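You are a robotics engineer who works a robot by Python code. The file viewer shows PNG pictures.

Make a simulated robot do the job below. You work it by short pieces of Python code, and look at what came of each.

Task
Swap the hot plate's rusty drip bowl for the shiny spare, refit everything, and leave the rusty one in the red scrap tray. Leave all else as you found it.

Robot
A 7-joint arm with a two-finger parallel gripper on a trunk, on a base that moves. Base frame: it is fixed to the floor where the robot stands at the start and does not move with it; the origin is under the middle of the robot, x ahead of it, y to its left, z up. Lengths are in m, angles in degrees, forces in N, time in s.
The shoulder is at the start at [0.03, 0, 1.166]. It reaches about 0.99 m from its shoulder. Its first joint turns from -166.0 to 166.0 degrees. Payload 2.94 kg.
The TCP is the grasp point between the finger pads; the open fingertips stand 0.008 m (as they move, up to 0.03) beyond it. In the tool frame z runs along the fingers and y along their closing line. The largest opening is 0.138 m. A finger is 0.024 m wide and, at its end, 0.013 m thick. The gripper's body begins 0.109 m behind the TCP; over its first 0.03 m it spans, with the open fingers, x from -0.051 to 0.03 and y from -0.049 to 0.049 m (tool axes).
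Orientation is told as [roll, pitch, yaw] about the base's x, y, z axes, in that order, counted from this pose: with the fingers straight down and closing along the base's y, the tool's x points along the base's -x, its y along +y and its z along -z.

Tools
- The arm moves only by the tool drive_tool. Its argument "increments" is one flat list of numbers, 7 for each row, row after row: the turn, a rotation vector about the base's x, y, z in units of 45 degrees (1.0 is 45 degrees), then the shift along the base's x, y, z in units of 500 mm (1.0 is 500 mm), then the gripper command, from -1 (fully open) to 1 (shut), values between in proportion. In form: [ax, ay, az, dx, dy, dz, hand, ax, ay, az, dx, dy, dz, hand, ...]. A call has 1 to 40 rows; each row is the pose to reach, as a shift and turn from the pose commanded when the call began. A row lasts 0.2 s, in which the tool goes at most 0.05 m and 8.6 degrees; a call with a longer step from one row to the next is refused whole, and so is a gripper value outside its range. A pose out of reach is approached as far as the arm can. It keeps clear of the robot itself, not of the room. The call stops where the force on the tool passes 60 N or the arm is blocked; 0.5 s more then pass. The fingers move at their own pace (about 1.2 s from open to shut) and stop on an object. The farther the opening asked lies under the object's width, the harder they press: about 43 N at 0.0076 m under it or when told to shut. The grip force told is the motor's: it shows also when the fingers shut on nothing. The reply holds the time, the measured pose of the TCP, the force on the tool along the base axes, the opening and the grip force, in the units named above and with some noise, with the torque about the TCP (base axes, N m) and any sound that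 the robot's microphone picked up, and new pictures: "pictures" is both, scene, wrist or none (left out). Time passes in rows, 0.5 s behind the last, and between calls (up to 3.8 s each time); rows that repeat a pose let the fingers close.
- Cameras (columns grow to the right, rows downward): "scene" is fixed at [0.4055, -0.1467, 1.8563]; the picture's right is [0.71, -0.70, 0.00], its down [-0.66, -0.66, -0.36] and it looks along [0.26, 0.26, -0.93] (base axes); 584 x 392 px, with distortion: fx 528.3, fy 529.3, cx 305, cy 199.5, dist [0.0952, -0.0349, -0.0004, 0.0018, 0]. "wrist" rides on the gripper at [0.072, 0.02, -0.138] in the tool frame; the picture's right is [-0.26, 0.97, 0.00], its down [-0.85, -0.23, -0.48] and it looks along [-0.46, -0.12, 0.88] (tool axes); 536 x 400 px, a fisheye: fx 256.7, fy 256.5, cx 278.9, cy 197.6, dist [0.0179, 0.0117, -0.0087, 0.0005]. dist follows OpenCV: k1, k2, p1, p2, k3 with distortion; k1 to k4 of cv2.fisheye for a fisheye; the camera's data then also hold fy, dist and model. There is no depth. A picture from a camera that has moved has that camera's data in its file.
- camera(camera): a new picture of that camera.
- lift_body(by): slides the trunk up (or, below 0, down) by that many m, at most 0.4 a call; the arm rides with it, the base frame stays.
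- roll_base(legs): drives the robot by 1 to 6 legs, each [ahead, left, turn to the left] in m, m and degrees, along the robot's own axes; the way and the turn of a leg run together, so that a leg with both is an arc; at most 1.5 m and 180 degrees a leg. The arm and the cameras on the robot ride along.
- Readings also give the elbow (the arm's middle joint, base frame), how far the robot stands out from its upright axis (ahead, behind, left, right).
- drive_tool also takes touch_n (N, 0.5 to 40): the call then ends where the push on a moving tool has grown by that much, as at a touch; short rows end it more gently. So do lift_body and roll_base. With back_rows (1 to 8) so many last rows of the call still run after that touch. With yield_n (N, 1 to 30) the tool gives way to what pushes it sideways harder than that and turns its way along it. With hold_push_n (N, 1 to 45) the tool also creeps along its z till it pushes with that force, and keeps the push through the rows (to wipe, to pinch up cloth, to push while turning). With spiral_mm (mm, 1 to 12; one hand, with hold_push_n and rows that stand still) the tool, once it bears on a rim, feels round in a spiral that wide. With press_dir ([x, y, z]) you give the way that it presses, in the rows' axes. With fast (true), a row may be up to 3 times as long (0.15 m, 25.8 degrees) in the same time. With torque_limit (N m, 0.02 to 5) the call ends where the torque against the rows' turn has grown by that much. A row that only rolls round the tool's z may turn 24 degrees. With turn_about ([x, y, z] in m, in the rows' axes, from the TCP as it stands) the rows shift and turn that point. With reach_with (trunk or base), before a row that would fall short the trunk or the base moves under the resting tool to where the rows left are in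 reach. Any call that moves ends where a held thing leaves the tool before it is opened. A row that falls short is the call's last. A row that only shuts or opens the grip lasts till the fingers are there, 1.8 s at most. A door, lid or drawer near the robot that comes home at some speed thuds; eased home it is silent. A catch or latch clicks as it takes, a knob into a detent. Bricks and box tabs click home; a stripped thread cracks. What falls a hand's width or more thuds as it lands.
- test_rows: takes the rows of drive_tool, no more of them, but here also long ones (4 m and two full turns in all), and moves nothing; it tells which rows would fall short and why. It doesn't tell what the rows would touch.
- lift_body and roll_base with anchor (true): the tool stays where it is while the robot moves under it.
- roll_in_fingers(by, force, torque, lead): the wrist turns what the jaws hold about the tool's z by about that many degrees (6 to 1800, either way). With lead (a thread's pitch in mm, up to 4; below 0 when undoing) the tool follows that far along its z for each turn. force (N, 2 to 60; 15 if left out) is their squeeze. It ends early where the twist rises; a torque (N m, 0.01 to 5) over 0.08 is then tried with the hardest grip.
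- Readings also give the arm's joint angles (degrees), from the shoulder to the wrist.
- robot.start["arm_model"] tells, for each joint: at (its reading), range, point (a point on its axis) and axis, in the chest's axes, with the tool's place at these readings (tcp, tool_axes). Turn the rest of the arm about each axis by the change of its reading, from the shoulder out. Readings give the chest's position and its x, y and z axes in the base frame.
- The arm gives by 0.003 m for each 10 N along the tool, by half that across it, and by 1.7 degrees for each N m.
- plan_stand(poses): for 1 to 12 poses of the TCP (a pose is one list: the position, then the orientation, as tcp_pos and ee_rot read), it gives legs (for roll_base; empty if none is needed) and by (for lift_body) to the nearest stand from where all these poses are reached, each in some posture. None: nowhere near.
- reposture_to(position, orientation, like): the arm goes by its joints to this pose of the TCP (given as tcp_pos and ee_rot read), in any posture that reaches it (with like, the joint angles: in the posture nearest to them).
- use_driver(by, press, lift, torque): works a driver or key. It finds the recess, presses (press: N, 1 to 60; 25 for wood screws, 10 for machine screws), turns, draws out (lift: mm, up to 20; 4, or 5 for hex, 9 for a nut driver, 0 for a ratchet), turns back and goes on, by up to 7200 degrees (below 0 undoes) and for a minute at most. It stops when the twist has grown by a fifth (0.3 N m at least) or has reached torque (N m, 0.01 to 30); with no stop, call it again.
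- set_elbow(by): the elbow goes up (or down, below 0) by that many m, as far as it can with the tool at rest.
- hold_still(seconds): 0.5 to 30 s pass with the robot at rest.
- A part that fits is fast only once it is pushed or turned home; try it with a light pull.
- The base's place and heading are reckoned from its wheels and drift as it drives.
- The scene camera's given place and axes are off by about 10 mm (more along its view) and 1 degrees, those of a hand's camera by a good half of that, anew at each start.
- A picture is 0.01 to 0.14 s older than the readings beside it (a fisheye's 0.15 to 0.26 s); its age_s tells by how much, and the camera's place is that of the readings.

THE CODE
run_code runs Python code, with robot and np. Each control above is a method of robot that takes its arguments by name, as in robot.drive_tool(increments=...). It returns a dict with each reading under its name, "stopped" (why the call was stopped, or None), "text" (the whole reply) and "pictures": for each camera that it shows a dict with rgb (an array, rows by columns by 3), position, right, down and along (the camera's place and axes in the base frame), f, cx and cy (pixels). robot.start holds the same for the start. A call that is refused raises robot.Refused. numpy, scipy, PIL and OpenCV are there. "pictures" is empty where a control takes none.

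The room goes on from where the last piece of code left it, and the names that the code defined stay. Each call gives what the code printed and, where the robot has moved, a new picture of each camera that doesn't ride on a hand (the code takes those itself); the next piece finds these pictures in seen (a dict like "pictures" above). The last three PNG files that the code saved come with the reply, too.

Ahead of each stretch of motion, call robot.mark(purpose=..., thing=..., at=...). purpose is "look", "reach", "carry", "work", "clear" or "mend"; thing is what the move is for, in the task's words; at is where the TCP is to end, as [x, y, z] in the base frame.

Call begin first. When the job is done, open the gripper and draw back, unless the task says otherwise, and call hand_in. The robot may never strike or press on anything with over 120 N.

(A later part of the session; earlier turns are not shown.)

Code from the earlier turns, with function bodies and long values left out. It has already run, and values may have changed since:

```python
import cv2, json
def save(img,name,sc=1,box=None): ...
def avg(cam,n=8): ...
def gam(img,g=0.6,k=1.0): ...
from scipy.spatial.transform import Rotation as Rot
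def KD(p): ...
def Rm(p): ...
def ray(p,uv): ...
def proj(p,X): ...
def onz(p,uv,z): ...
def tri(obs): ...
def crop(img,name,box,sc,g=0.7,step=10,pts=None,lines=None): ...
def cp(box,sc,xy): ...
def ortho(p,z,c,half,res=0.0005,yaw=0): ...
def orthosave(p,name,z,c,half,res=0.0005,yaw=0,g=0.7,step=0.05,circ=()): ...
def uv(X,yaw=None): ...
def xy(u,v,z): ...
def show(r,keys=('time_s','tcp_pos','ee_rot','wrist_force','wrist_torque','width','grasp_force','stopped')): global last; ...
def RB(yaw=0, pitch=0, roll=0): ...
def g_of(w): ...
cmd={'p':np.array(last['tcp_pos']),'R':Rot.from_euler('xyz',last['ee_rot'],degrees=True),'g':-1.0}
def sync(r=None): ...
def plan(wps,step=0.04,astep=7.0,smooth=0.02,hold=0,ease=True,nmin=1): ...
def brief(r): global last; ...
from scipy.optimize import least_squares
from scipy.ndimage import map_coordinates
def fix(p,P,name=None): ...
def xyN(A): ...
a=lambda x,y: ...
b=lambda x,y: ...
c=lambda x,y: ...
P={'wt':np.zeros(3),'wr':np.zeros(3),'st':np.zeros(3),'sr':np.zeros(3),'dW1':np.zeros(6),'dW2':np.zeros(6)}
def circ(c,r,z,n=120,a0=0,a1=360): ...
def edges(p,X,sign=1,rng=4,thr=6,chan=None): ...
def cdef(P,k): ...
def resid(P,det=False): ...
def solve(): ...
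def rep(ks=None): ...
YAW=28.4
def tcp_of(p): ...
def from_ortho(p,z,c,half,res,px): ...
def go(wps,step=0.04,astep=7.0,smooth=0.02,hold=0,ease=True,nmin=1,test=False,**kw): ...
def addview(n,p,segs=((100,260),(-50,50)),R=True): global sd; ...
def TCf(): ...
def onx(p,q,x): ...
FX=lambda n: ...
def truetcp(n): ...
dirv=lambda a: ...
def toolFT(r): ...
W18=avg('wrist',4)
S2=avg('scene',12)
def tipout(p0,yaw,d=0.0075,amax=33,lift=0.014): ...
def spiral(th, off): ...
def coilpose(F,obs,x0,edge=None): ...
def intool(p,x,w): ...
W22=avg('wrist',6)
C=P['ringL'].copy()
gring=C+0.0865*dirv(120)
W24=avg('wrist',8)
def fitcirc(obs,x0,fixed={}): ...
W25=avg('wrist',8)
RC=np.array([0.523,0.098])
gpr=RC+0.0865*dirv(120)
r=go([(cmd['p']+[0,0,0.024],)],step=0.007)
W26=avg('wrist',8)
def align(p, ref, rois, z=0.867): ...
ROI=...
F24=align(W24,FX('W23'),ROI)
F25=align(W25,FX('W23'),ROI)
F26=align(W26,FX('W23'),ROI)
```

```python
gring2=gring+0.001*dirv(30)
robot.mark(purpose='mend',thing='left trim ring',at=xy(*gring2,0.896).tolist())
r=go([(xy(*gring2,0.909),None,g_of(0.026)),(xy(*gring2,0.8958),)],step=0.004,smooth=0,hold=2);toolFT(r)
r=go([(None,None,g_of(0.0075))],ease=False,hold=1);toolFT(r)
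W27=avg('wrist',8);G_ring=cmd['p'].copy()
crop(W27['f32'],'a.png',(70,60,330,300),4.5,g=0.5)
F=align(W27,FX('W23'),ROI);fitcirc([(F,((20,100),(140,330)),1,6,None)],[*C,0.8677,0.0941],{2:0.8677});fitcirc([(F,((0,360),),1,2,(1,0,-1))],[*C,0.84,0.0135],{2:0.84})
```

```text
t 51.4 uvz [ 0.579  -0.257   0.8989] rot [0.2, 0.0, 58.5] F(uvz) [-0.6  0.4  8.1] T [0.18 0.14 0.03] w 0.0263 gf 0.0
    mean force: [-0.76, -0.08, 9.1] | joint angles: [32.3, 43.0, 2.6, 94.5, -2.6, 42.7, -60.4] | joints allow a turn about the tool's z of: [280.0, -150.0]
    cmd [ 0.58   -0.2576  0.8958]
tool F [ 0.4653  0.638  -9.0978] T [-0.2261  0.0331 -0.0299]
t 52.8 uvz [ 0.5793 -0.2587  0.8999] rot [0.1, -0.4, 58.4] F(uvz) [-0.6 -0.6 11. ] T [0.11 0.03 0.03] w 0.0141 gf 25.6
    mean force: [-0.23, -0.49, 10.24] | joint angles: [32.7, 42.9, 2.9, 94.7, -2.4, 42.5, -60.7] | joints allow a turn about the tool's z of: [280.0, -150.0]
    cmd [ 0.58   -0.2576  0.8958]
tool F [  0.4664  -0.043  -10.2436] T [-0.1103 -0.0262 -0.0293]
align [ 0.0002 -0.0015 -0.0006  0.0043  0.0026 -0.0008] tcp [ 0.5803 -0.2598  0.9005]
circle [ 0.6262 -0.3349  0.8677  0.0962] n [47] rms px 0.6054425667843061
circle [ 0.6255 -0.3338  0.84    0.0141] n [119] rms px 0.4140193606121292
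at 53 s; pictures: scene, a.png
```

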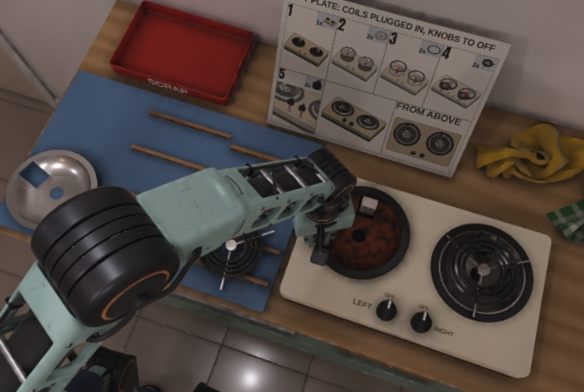

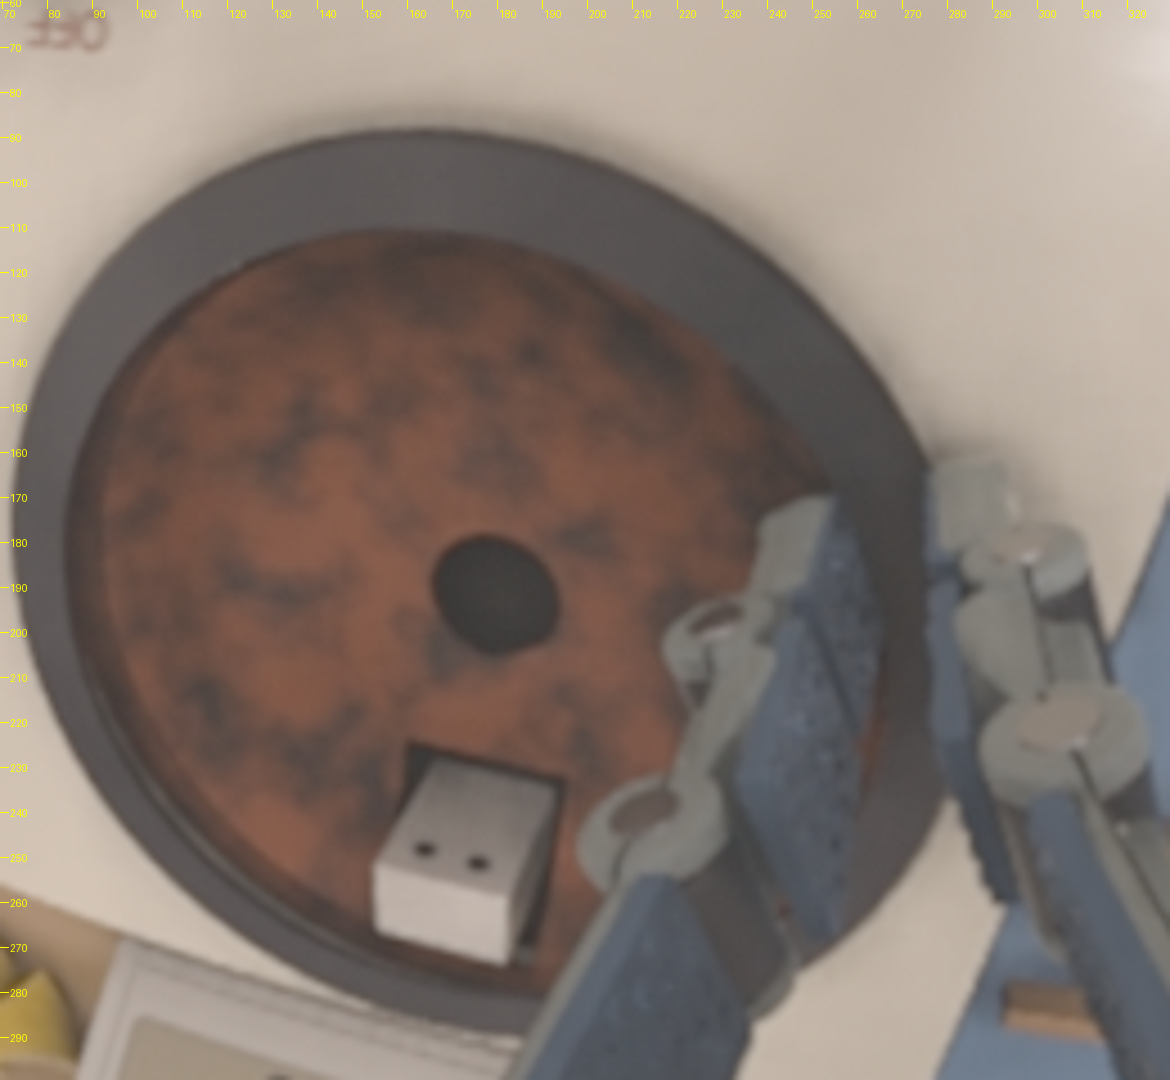

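```python
robot.mark(purpose='carry',thing='left trim ring, to the rails on the mat',at=xy(*gpr,0.846).tolist())
r=go([(cmd['p']+[0,0,0.022],)],step=0.005);toolFT(r)
W28=avg('wrist',8)
crop(W28['f32'],'a.png',(55,60,330,310),4.5,g=0.5)
```

```text
t 53.9 uvz [ 0.5783 -0.2577  0.9105] rot [0.1, -0.1, 58.5] F(uvz) [-0.5 -0.4  0.1] T [-0.01 -0.03 -0.02] w 0.0067 gf 0.1
    joint angles: [32.6, 41.5, 2.8, 95.0, -2.4, 43.5, -60.6] | joints allow a turn about the tool's z of: [280.0, -150.0] | stopped in row 4: the held thing left the tool; the commanded pose is now the measured one
    cmd [ 0.58   -0.2576  0.9105]
tool F [ 0.6682 -0.0575 -0.1013] T [ 0.0204 -0.0242  0.0199]
at 54 s; pictures: scene, a.png
```

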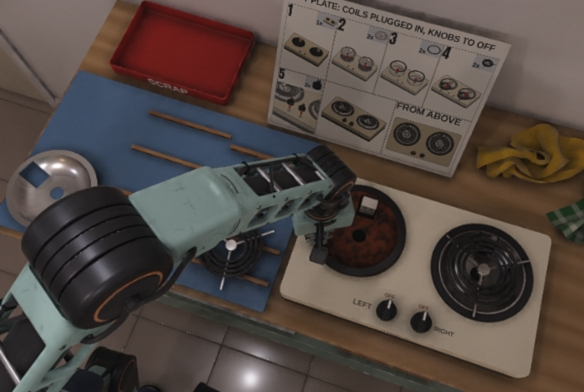

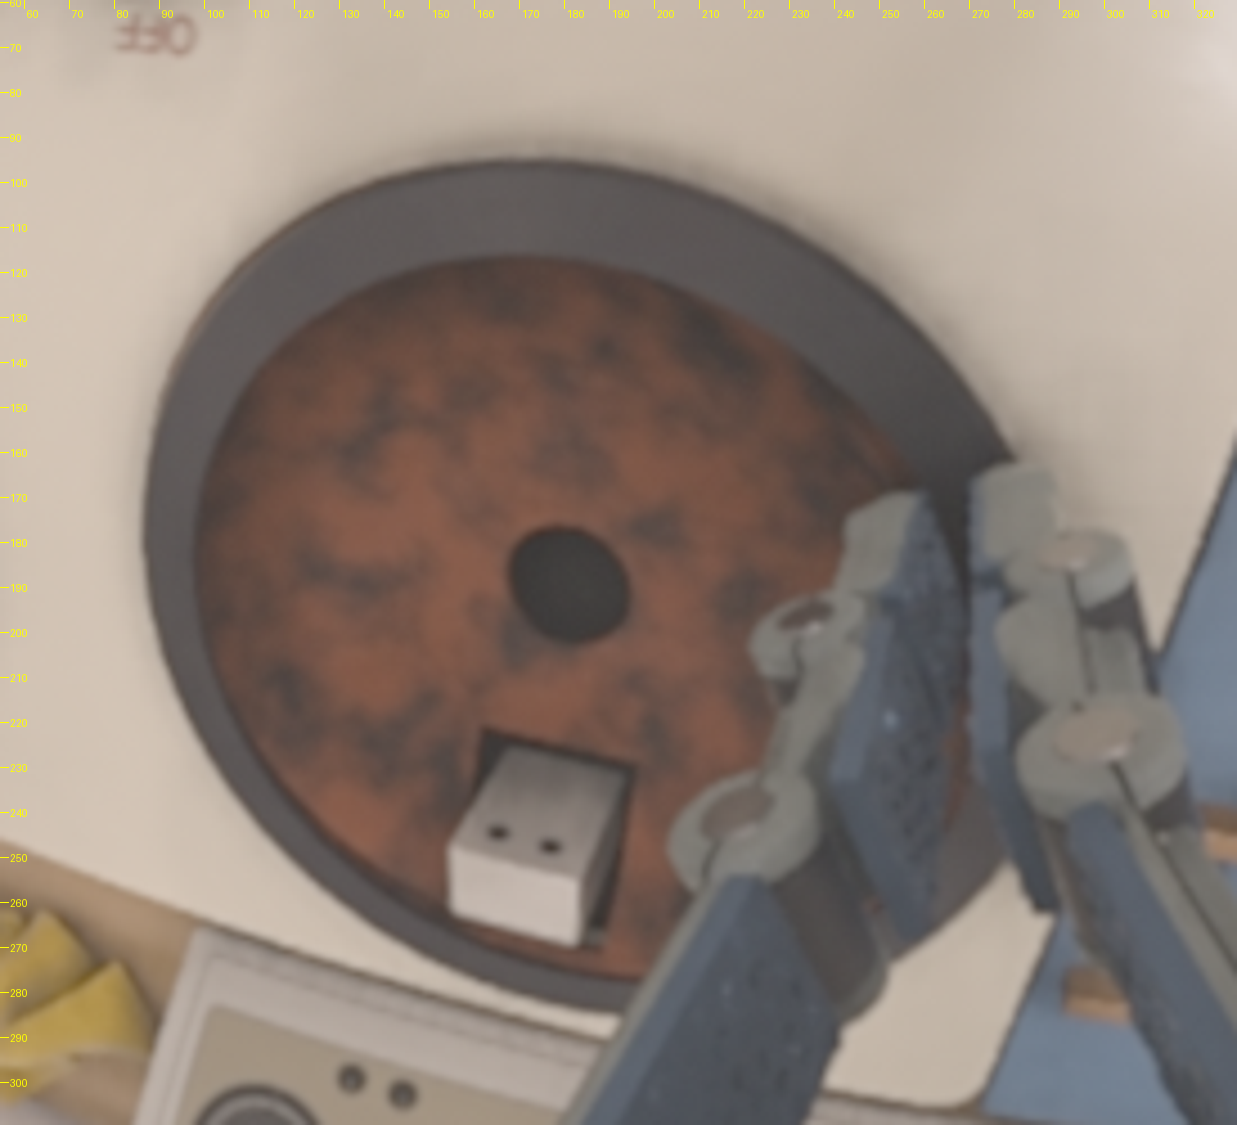

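```python
F28=align(W28,FX('W23'),ROI);S3=avg('scene',8)
x=fitcirc([(F28,((20,100),(140,330)),1,6,None),(fix(S3,P),((200,360),),1,6,None)],[C[0]+0.007,C[1]+0.005,0.869,0.0941],{3:0.0941})
print(x[:2]-C)
fitcirc([(FX('W23'),((0,360),),1,2,(1,0,-1)),(fix(S2,P),((0,360),),1,2,(1,0,-1)),(fix(W18,P),((0,360),),1,2,(1,0,-1))],[*C,0.845,0.0135])
orthosave(F28,'b.png',0.869,xy(*C,0),(0.125,0.125),0.0002,yaw=YAW,g=0.5,step=0.01)
o1=lambda q:(FX('W23'),from_ortho(FX('W23'),0.871,xy(*C,0),(.105,.105),0.00018,q));o2=lambda q:(fix(S2,P),from_ortho(fix(S2,P),0.87,xy(*C,0),(.105,.105),0.0002,q));o3=lambda q:(fix(W18,P),cp((0,160),7,q))
for k,ob in {'sock FR':[o1((672,286)),o2((603,253)),o3((86,779))],'sock RL':[o1((497,172)),o2((443,146)),o3((228,909))],'holeL':[o1((538,325)),o2((491,269)),o3((180,788))],'holeR':[o1((603,326)),o2((552,269)),o3((138,765))],'win FR':[o1((636,472)),o2((611,363)),o3((137,632))],'win FL':[o1((453,472)),o2((433,363))]}.items():
    X,e=tri(ob);print(k,uv(X)[0]-np.r_[C,0],np.round(e,4))
crop(W18['f32'],'a.png',(455,195,536,315),9,g=0.7)
```

```text
align [-0.0002 -0.0024 -0.0038  0.0047  0.0002 -0.0011] tcp [ 0.579  -0.2586  0.9077]
circle [ 0.6266 -0.3264  0.8701  0.0941] n [71, 53] rms px 0.516104259832878
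[0.0042 0.0067]
circle [ 0.6223 -0.3328  0.8466  0.0137] n [117, 120, 120] rms px 0.8130550293802629
sock FR [ 0.054  -0.0154  0.8717] [0.0009 0.0003 0.0012]
sock RL [0.0745 0.0159 0.8715] [0.0007 0.0008 0.0003]
holeL [0.0532 0.0066 0.8645] [0.0007 0.0002 0.0005]
holeR [ 0.0531 -0.0056  0.8645] [0.0008 0.0003 0.0005]
win FR [ 0.041  -0.0183  0.8456] [0.0016 0.0008 0.0009]
win FL [0.0426 0.0183 0.8418] [0.0006 0.0006]
at 54 s; pictures: b.png, a.png
```

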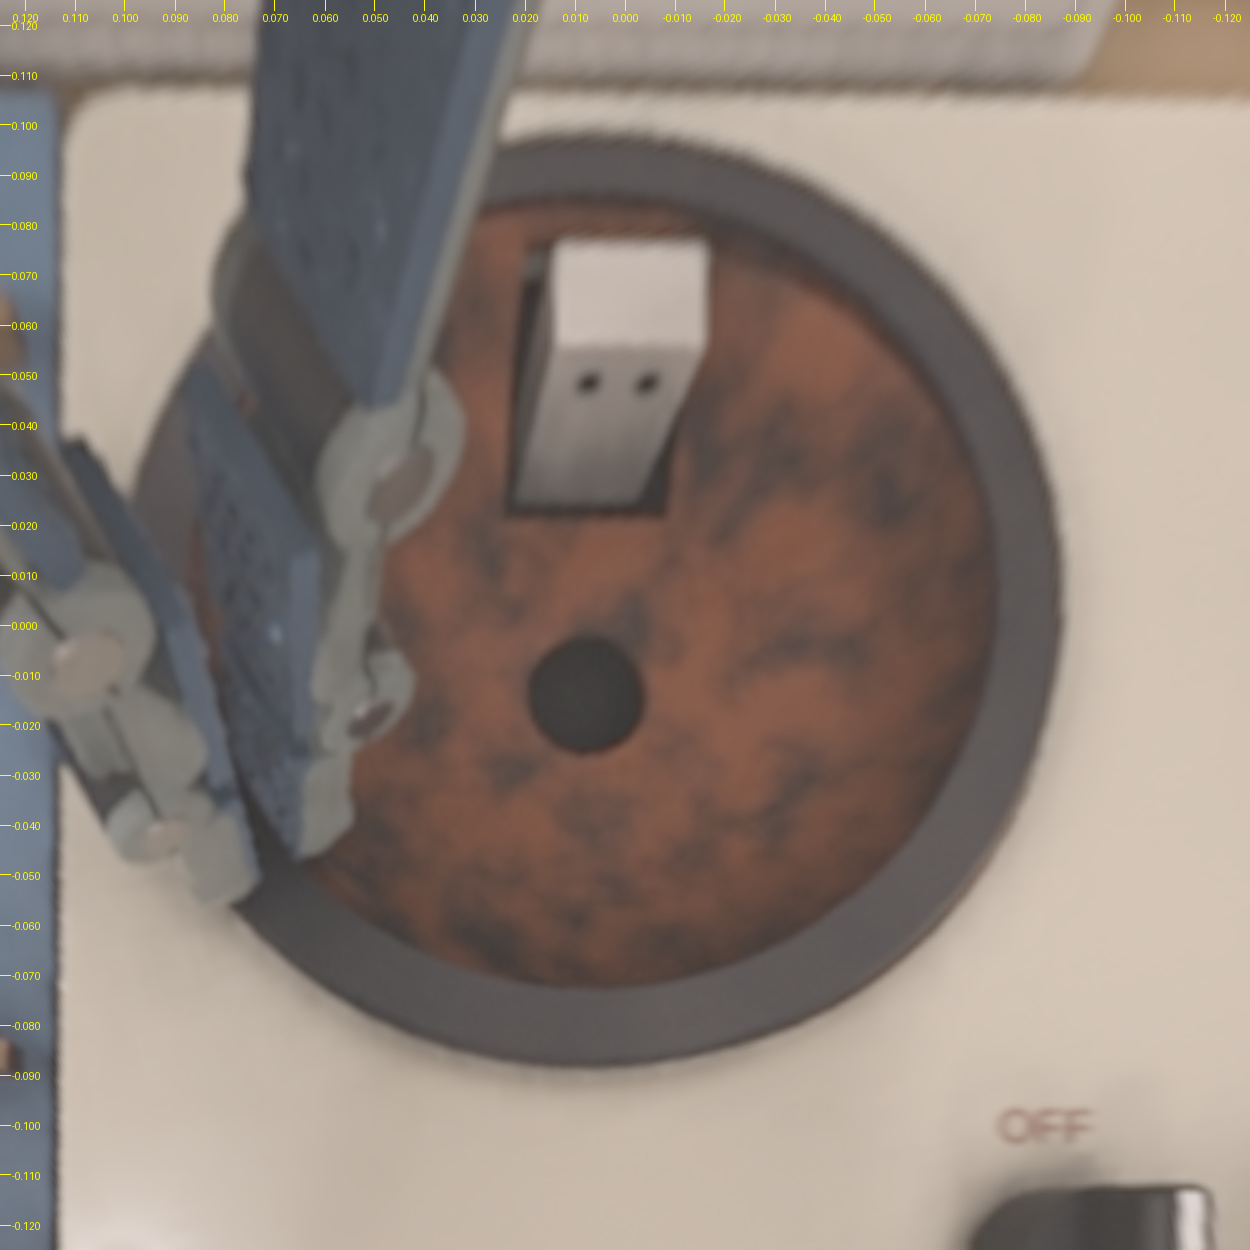

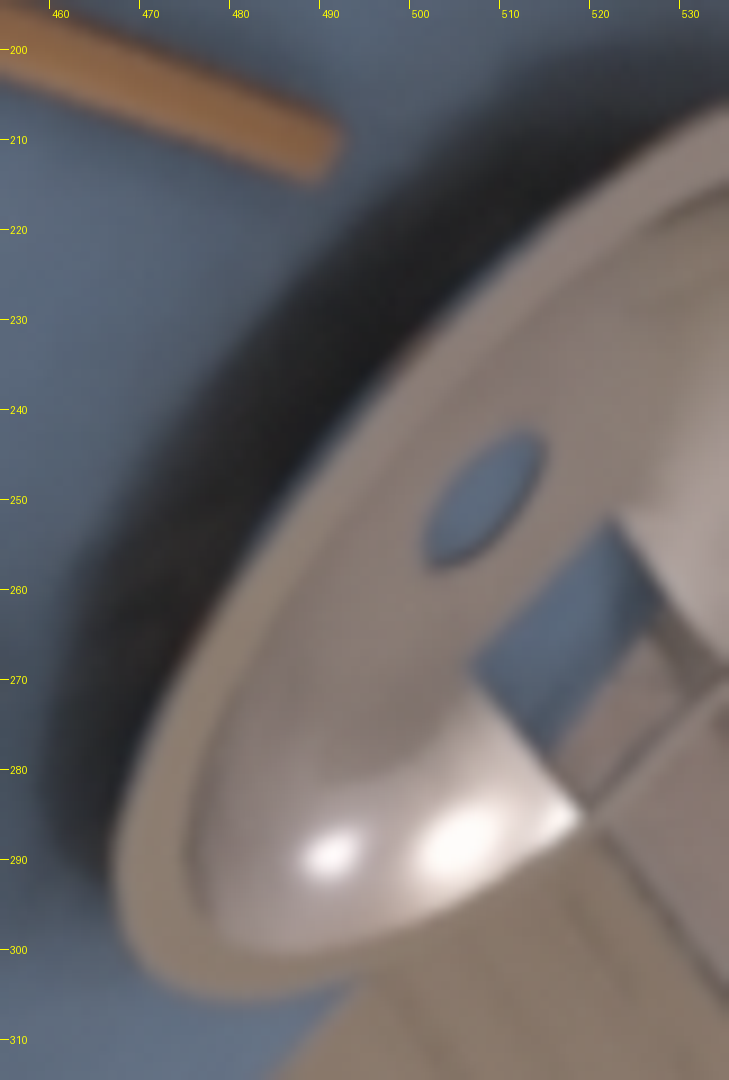

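```python
ga=np.array([0.6268,-0.3264])+0.087*dirv(120);gb=C+[0.036,-0.034]+0.087*dirv(120)
robot.mark(purpose='mend',thing='left trim ring: slide its edge over the hollow',at=xy(*gb,0.901).tolist())
r=go([(xy(*ga,0.9085),None,g_of(0.026)),(xy(*ga,0.8982),)],step=0.004,smooth=0);toolFT(r)
r=go([(None,None,g_of(0.011))],ease=False);toolFT(r)
if r['width']>0.0125:
    r=go([(xy(*ga,0.9012),),(xy(*gb,0.9012),)],step=0.007,smooth=0.001,touch_n=8);toolFT(r)
W29=avg('wrist',8)
crop(W29['f32'],'a.png',(55,60,380,310),4,g=0.5)
```

```text
t 55.3 uvz [ 0.5811 -0.2512  0.901 ] rot [0.0, -0.1, 58.5] F(uvz) [-0.5  0.3  6.1] T [-0.06 -0.06  0.02] w 0.0255 gf 0.0
    joint angles: [31.7, 42.5, 2.8, 95.2, -2.5, 42.2, -59.7] | joints allow a turn about the tool's z of: [280.0, -150.0]
    cmd [ 0.5833 -0.2511  0.8982]
tool F [ 0.3029  0.5116 -6.1005] T [ 0.0786 -0.0247 -0.0201]
t 55.8 uvz [ 0.5815 -0.2513  0.9007] rot [-0.3, -0.4, 58.4] F(uvz) [ 0.1 -1.2  4.1] T [ 0.04  0.03 -0.04] w 0.0151 gf 16.3
    mean force: [0.92, -0.68, 5.23] | joint angles: [31.6, 42.4, 2.7, 95.5, -2.6, 41.8, -59.6] | joints allow a turn about the tool's z of: [280.0, -150.0]
    cmd [ 0.5833 -0.2511  0.8982]
tool F [ 0.0606 -1.1673 -5.2245] T [-0.0443  0.0041  0.0403]
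t 57.2 uvz [ 0.5869 -0.2579  0.9034] rot [0.2, -0.2, 58.4] F(uvz) [0.  0.1 3.9] T [ 0.    0.07 -0.01] w 0.0106 gf 0.1
    joint angles: [32.1, 43.3, 2.9, 93.1, -2.5, 43.7, -60.1] | joints allow a turn about the tool's z of: [280.0, -150.0] | stopped in row 4: the force on the tool changed by as much as was asked; the commanded pose now lies on the row's line, as far along as the tool got
    cmd [ 0.588  -0.257   0.9012]
tool F [-0.0988  0.066  -3.8995] T [-0.0353  0.057   0.0103]
at 57 s; pictures: scene, a.png
```

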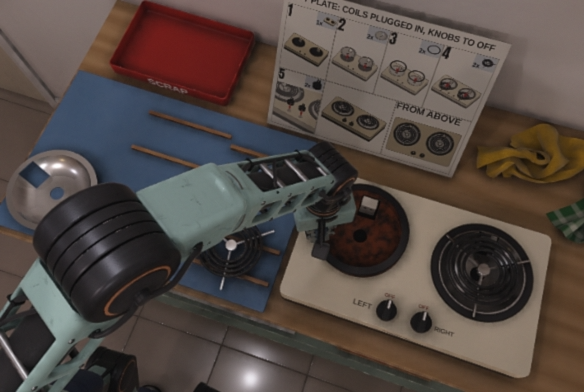

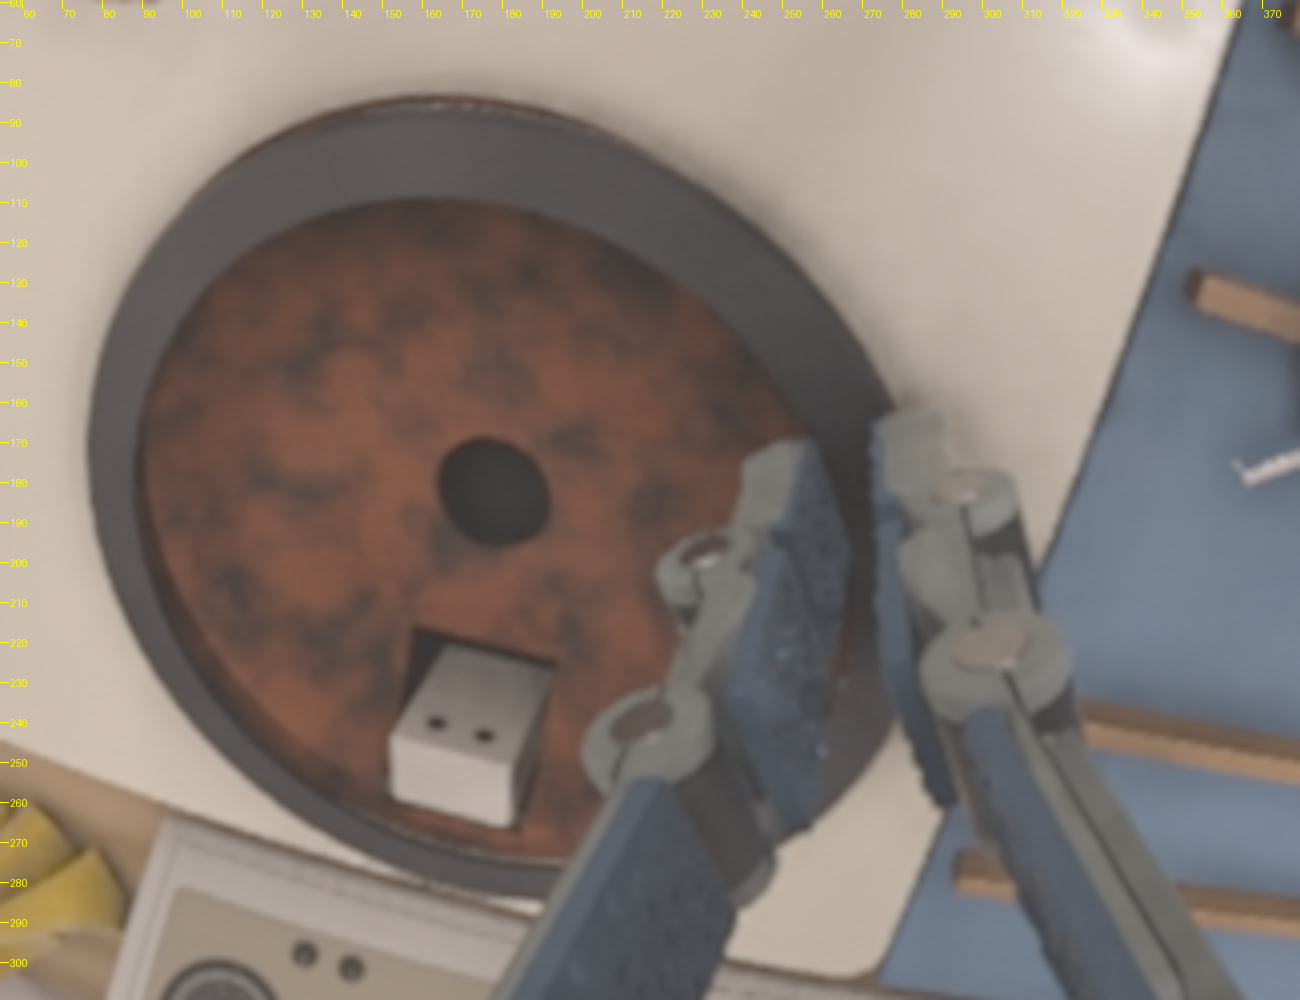

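```python
F29=align(W29,FX('W23'),ROI);S3=avg('scene',8)
def fitring(obs,x0,rad=0.0941):
    x0=np.array(x0,float)
    def XX(x,a,b):
        t=np.radians(np.linspace(a,b,max(int((b-a)/3),5)));return xyN(Rot.from_rotvec([x[3],x[4],0]).apply(np.c_[rad*np.cos(t),rad*np.sin(t),0*t])+x[:3])
    for rng in(5,2,1.5):
        EE=[(F,np.concatenate([edges(F,XX(x0,a,b),sg,rng,thr,ch) for a,b in segs])) for F,segs,sg,thr,ch in obs]
        def f(x):
            r=[];n=xyN(Rot.from_rotvec([x[3],x[4],0]).apply([0,0,1.]))[0];c=xyN(x[:3])[0]
            for F,E in EE:
                d=ray(F,E);s=((c-F['position'])@n)/(d@n);X=F['position']+d*s[:,None];r.append((np.linalg.norm(X-c,axis=1)-rad)/s*F['f']/0.4)
            return np.concatenate(r)
        s=least_squares(f,x0,x_scale=[.01]*3+[.1]*2,loss='cauchy');x0=s.x
    print('ring',x0[:3],'off',x0[:2]-C,'tilt',np.degrees(x0[3:]),'n',[len(E) for F,E in EE],'med px',np.median(np.abs(s.fun))*0.4);return x0
x=fitring([(F29,((25,100),(250,330)),1,6,None),(fix(S3,P),((240,375),),1,6,None)],[C[0]+0.01,C[1],0.869,0,0])
fitcirc([(F29,((0,360),),1,2,(1,0,-1))],[*C,0.8455,0.0135],{2:0.8455})
orthosave(F29,'b.png',0.869,xy(*C,0),(0.125,0.125),0.0002,yaw=YAW,g=0.5,step=0.01)
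crop(W29['f32'],'a.png',(100,70,230,130),11,g=0.5)
crop(W22['f32'],'c.png',(0,140,100,305),8,g=0.5)
```

```text
align [ 0.0009 -0.0014 -0.0008  0.0036  0.0028 -0.0018] tcp [ 0.5881 -0.2586  0.9034]
ring [ 0.6294 -0.3299  0.8711] off [0.007  0.0031] tilt [-2.2227 -0.1128] n [38, 45] med px 0.10498572212228596
circle [ 0.6227 -0.3342  0.8455  0.0137] n [119] rms px 0.49960876470902027
at 57 s; pictures: b.png, a.png, c.png
```

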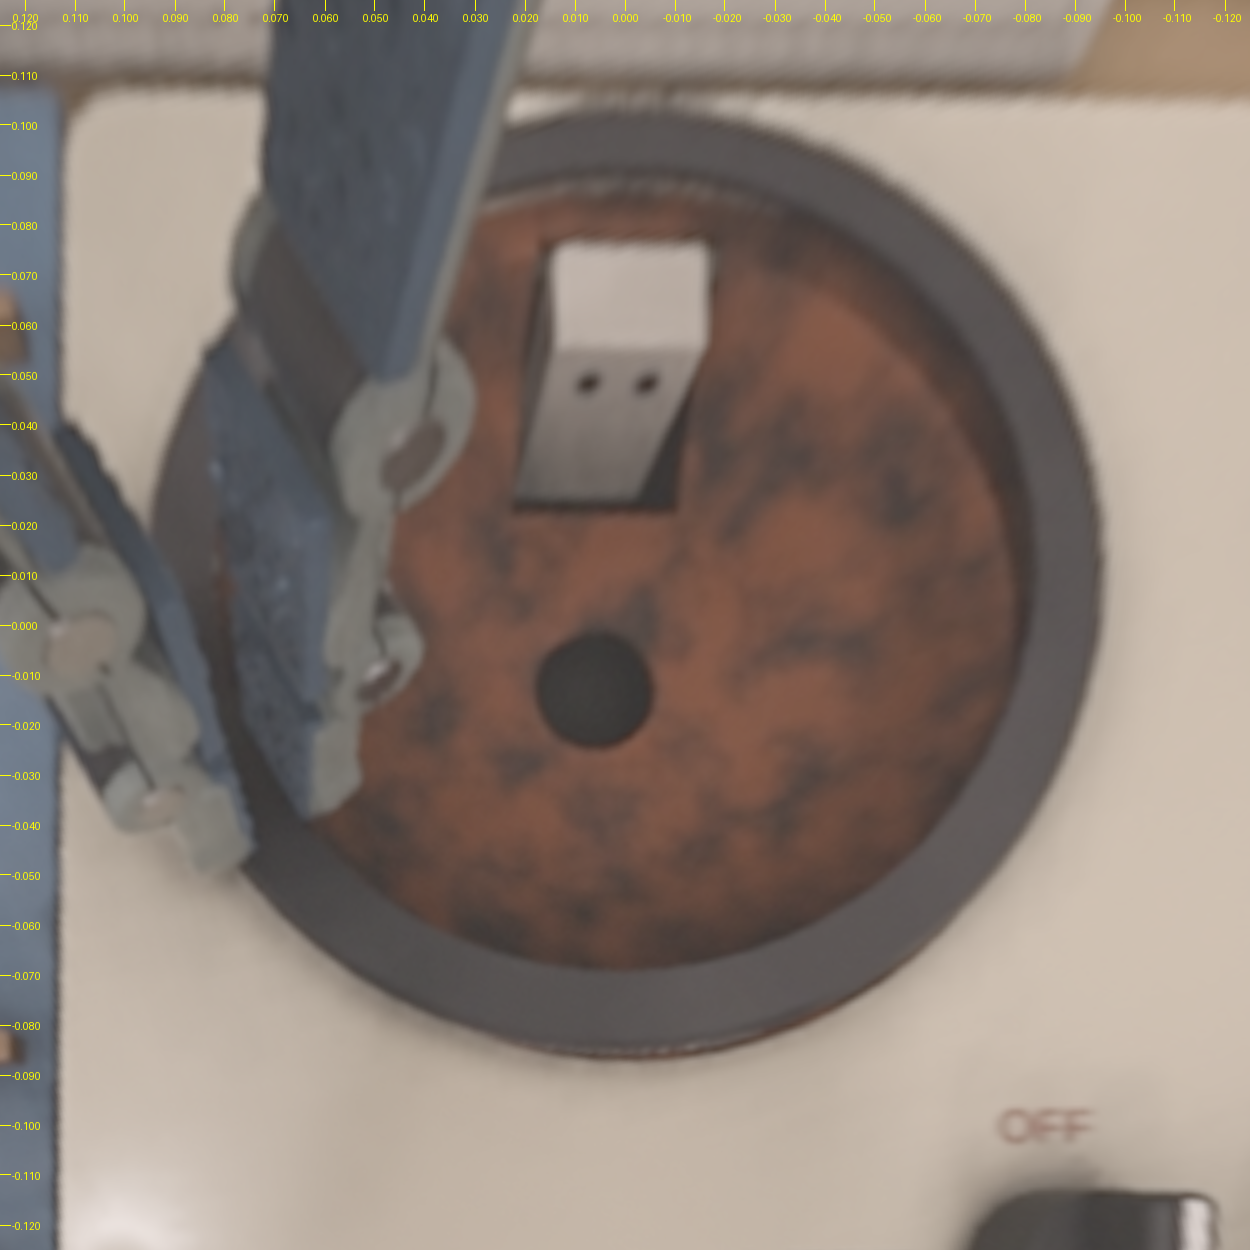

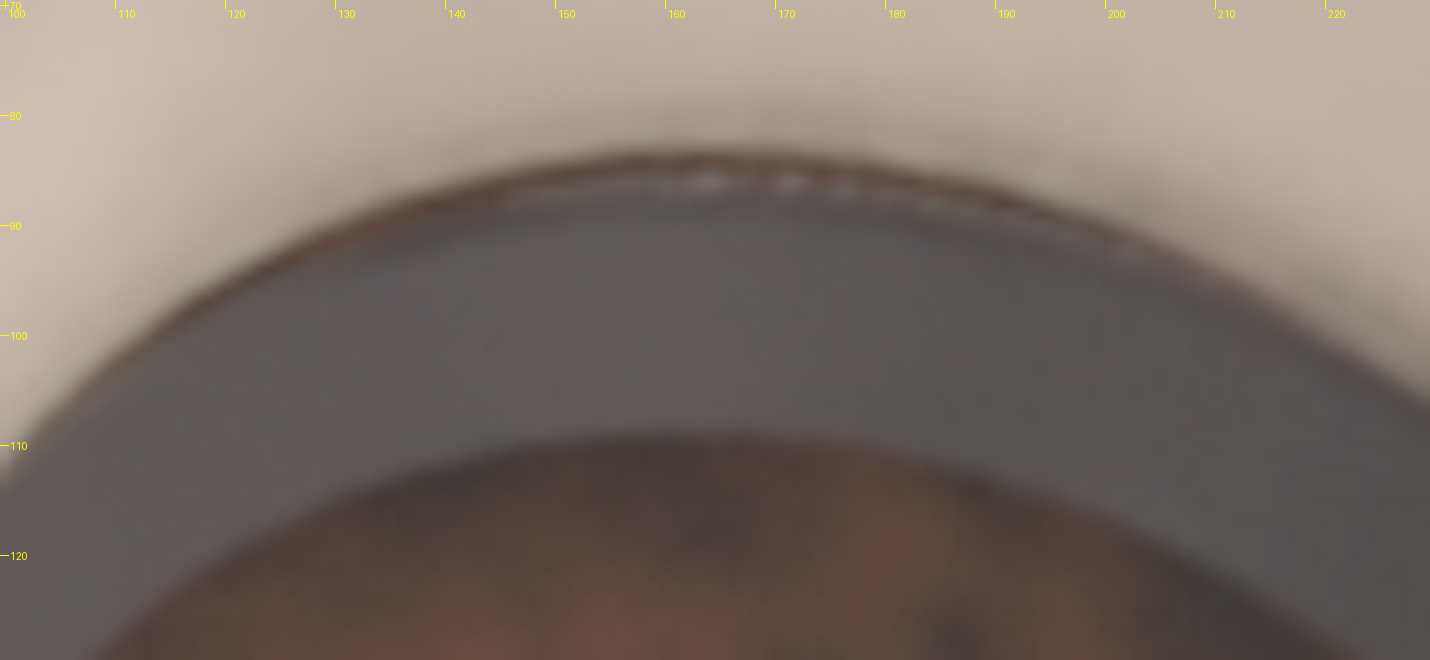

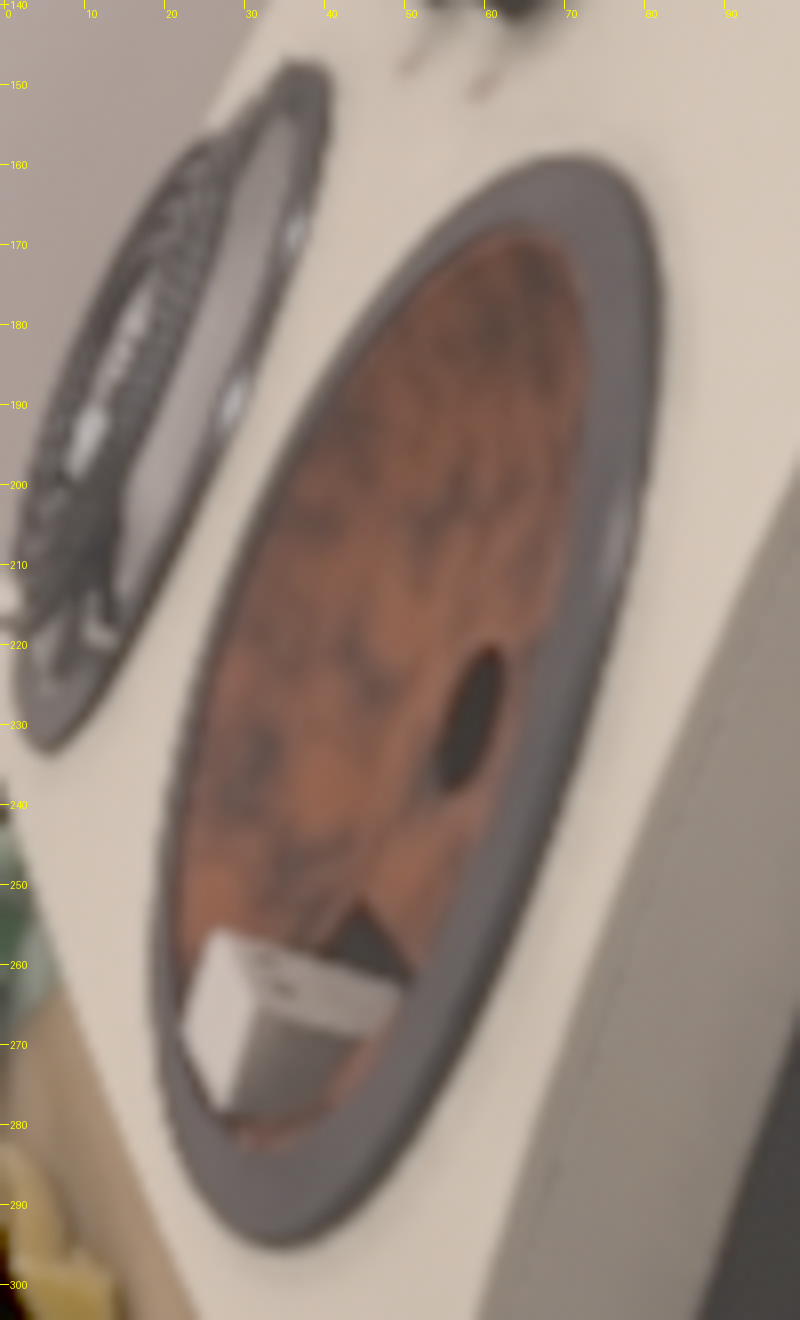

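```python
rc=C+[0.0075,0.002];ga=rc+0.0855*dirv(190);gb=ga+0.048*dirv(10)
robot.mark(purpose='mend',thing='left trim ring: slide its edge over the hollow',at=xy(*gb,0.902).tolist())
r=go([(cmd['p']+[0,0,0.014],),(xy(*(rc+0.085*dirv(155)),0.922),RB(65),g_of(0.028)),(xy(*ga,0.915),RB(100)),(xy(*ga,0.9018),)],step=0.012,astep=7.5,smooth=0.004);toolFT(r)
W30=avg('wrist',8)
save(gam(W30['f32'],0.6),'a.png',2.5)
orthosave(fix(W30,P),'b.png',0.870,xy(*C,0),(0.125,0.125),0.0002,yaw=YAW,g=0.5,step=0.01)
```

```text
t 60.3 uvz [ 0.5454 -0.3448  0.9024] rot [0.2, -0.2, 128.2] F(uvz) [ 0.3  0.6 -0.2] T [-0.04  0.01 -0.02] w 0.0273 gf 0.1
    joint angles: [52.9, 47.3, 19.0, 88.3, -18.8, 48.0, -128.6] | joints allow a turn about the tool's z of: [350.0, -70.0]
    cmd [ 0.5457 -0.3459  0.9018]
tool F [-0.5494 -0.4336  0.2004] T [-0.0168  0.0375  0.0202]
at 60 s; pictures: scene, a.png, b.png
```

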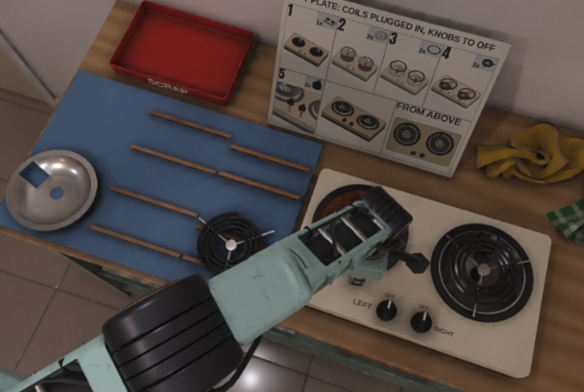

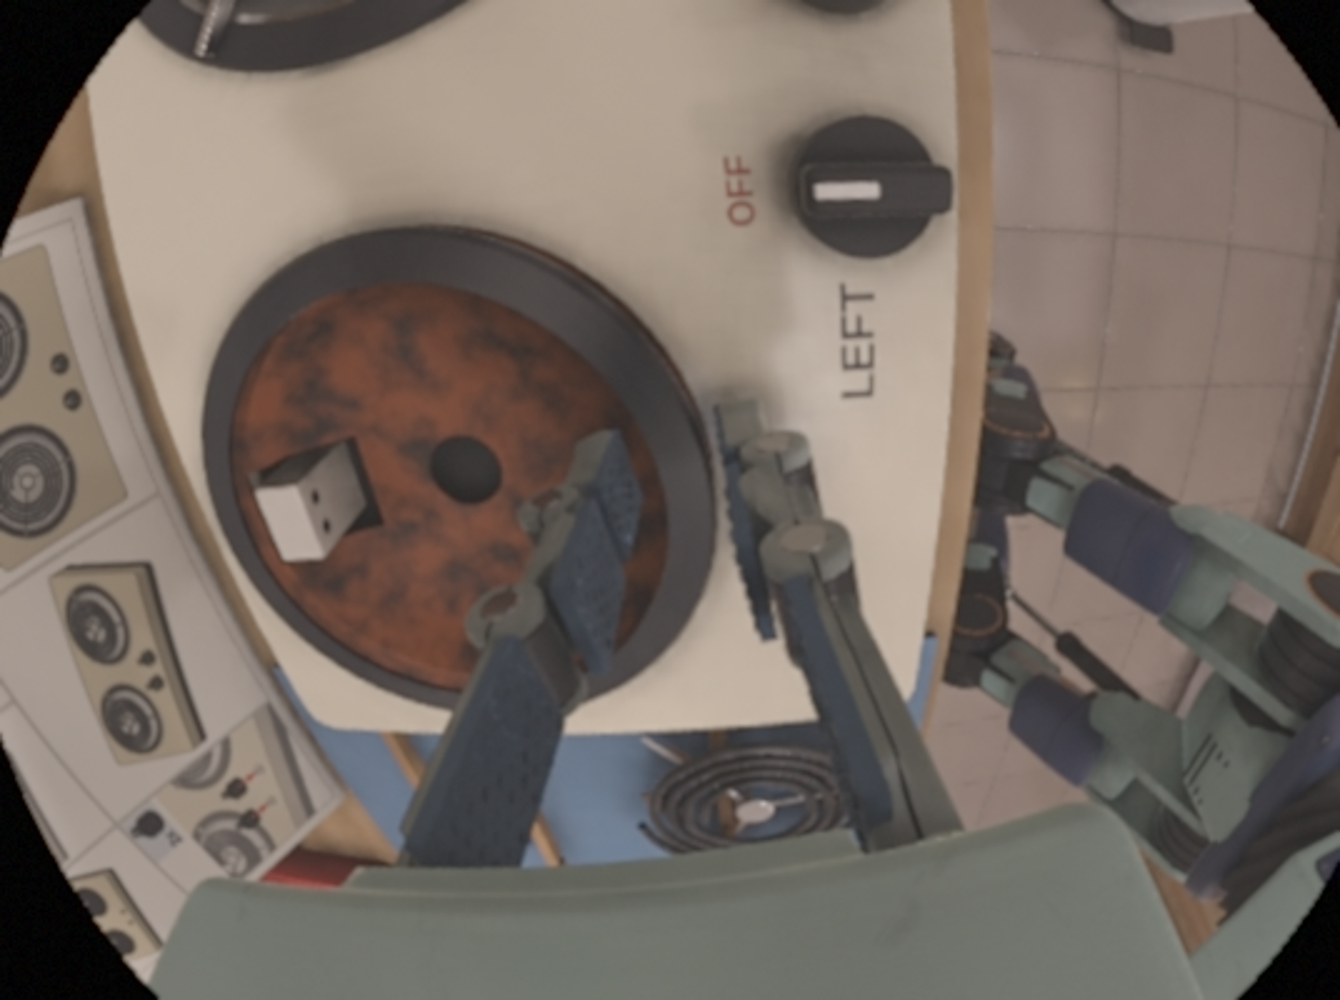

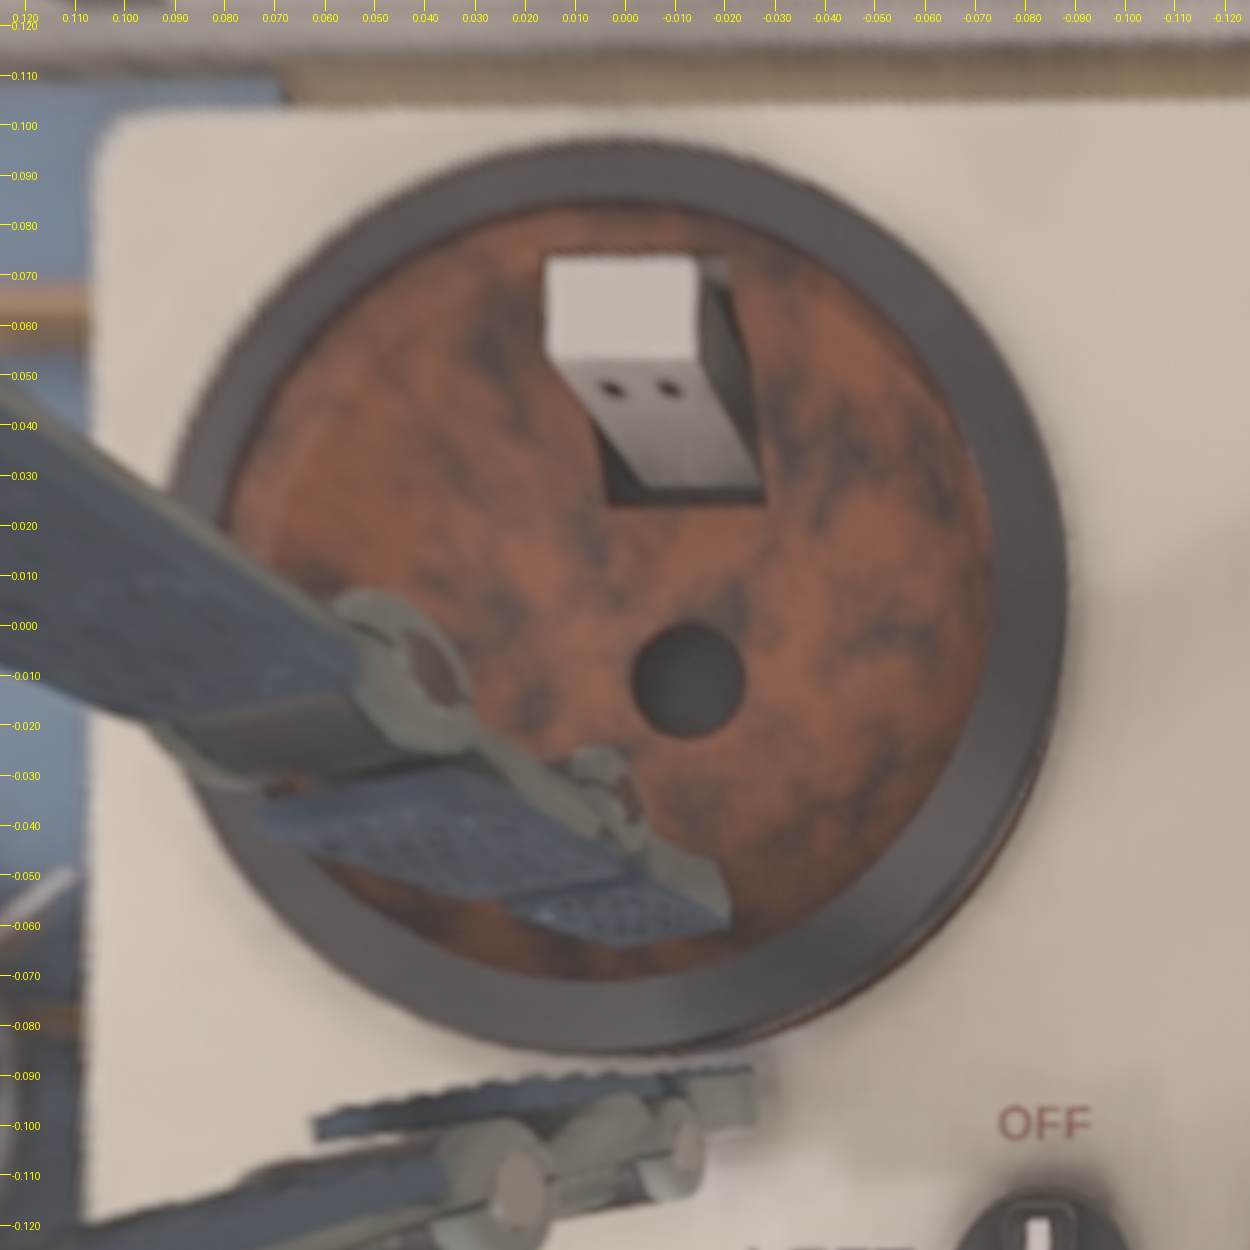

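```python
gb=ga+0.047*dirv(15)
r=go([(xy(*gb,0.9016),)],step=0.005,touch_n=6);toolFT(r)
W31=avg('wrist',8)
orthosave(fix(W31,P),'b.png',0.870,xy(*(C+[0.02,0]),0),(0.135,0.125),0.00025,yaw=YAW,g=0.5,step=0.01)
```

```text
t 62.8 uvz [ 0.5891 -0.3324  0.9026] rot [0.3, -0.2, 128.1] F(uvz) [-0.8  0.1 -0.1] T [-0.02 -0.02  0.  ] w 0.0273 gf 0.1
    joint angles: [48.2, 50.9, 19.0, 81.1, -18.8, 51.6, -125.6] | joints allow a turn about the tool's z of: [350.0, -70.0]
    cmd [ 0.5911 -0.3337  0.9016]
tool F [-0.2572  0.8141  0.1052] T [0.0174 0.0264 0.0001]
at 63 s; pictures: scene, b.png
```

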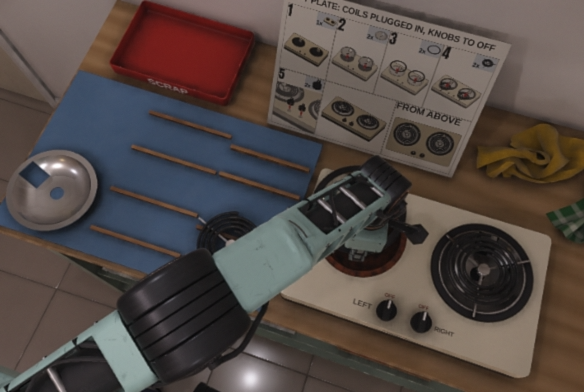

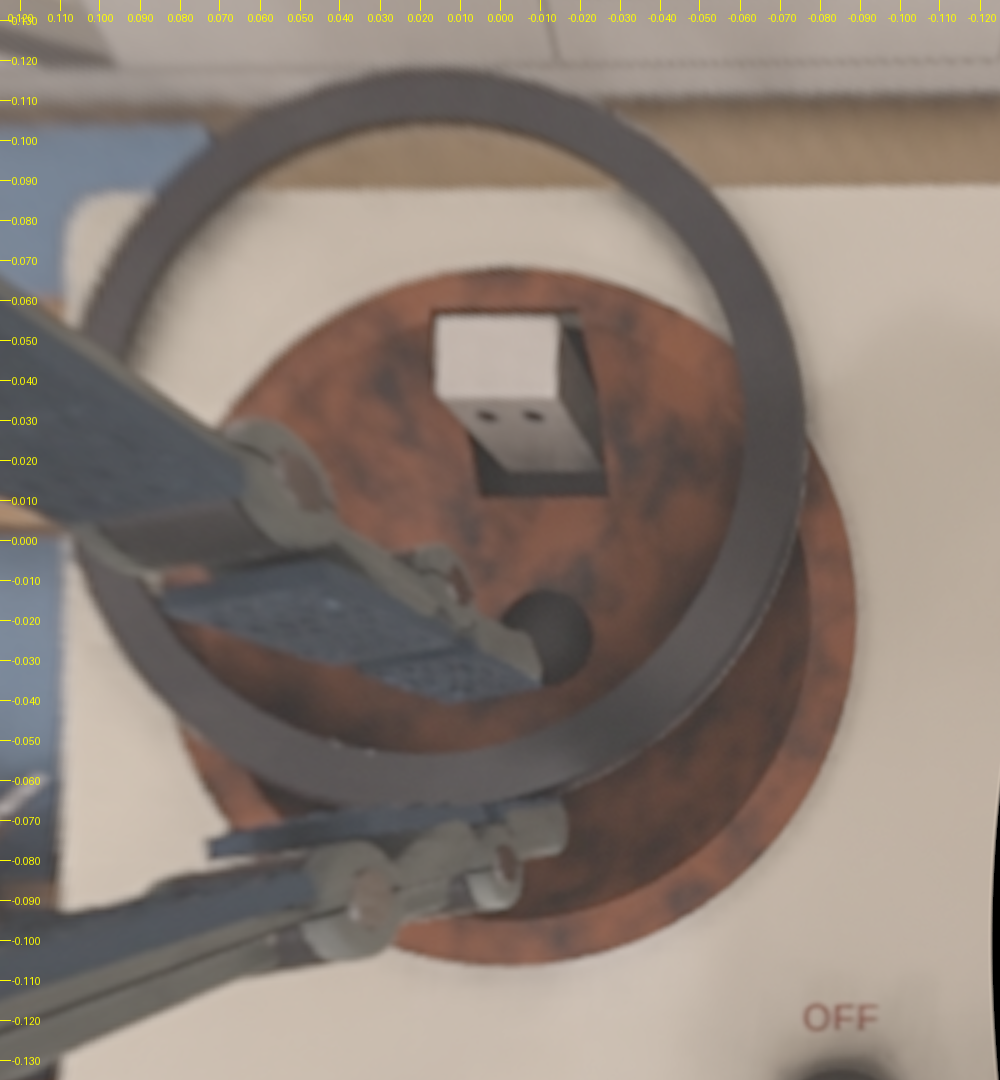

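```python
gc=gb+0.006*dirv(190)
robot.mark(purpose='reach',thing='left trim ring',at=xy(*gc,0.8935).tolist())
r=go([(xy(*(gb+0.005*dirv(190)),0.9005),),(xy(*gc,0.8935),)],step=0.004,smooth=0.001);toolFT(r)
r=go([(None,None,g_of(0.0085))],ease=False);toolFT(r)
W32=avg('wrist',6)
robot.mark(purpose='carry',thing='left trim ring, to the rails on the mat',at=xy(0.63,0.083,0.84).tolist())
r=go([(cmd['p']+[0,0,0.035],)],step=0.01);toolFT(r)
W33=avg('wrist',6)
save(gam(np.concatenate([W32['f32'][50:320,50:330],W33['f32'][50:320,50:330]],1),0.55),'a.png',2.8)
```

```text
t 64.1 uvz [ 0.5832 -0.3345  0.8949] rot [0.2, -0.2, 128.1] F(uvz) [ 0.3 -0.9  0.2] T [ 0.04 -0.02  0.  ] w 0.0273 gf 0.1
    joint angles: [48.7, 51.1, 18.8, 82.1, -19.0, 50.2, -125.8] | joints allow a turn about the tool's z of: [350.0, -70.0]
    cmd [ 0.5852 -0.3348  0.8935]
tool F [ 0.9821 -0.1182 -0.2038] T [ 0.0309 -0.0393 -0.0002]
t 65.2 uvz [ 0.583  -0.3346  0.8948] rot [0.2, -0.2, 128.6] F(uvz) [-0.4  0.5  0.1] T [0. 0. 0.] w 0.0161 gf 28.8
    mean force: [0.12, 0.0, -0.12] | joint angles: [48.8, 51.1, 18.9, 82.1, -19.2, 50.3, -126.2] | joints allow a turn about the tool's z of: [350.0, -70.0]
    cmd [ 0.5852 -0.3348  0.8935]
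tool F [ 0.0753 -0.0942  0.1194] T [0. 0. 0.]
t 66.7 uvz [ 0.5833 -0.3343  0.9303] rot [0.2, -0.2, 128.6] F(uvz) [-0.4 -0.3  0.2] T [-0.03 -0.01 -0.01] w 0.0161 gf 29.3
    joint angles: [49.2, 47.8, 19.8, 81.8, -18.2, 53.8, -126.7] | joints allow a turn about the tool's z of: [350.0, -70.0]
    cmd [ 0.5852 -0.3348  0.9285]
tool F [ 0.2653  0.4689 -0.1993] T [0.0032 0.0281 0.0101]
at 67 s; pictures: scene, a.png
```

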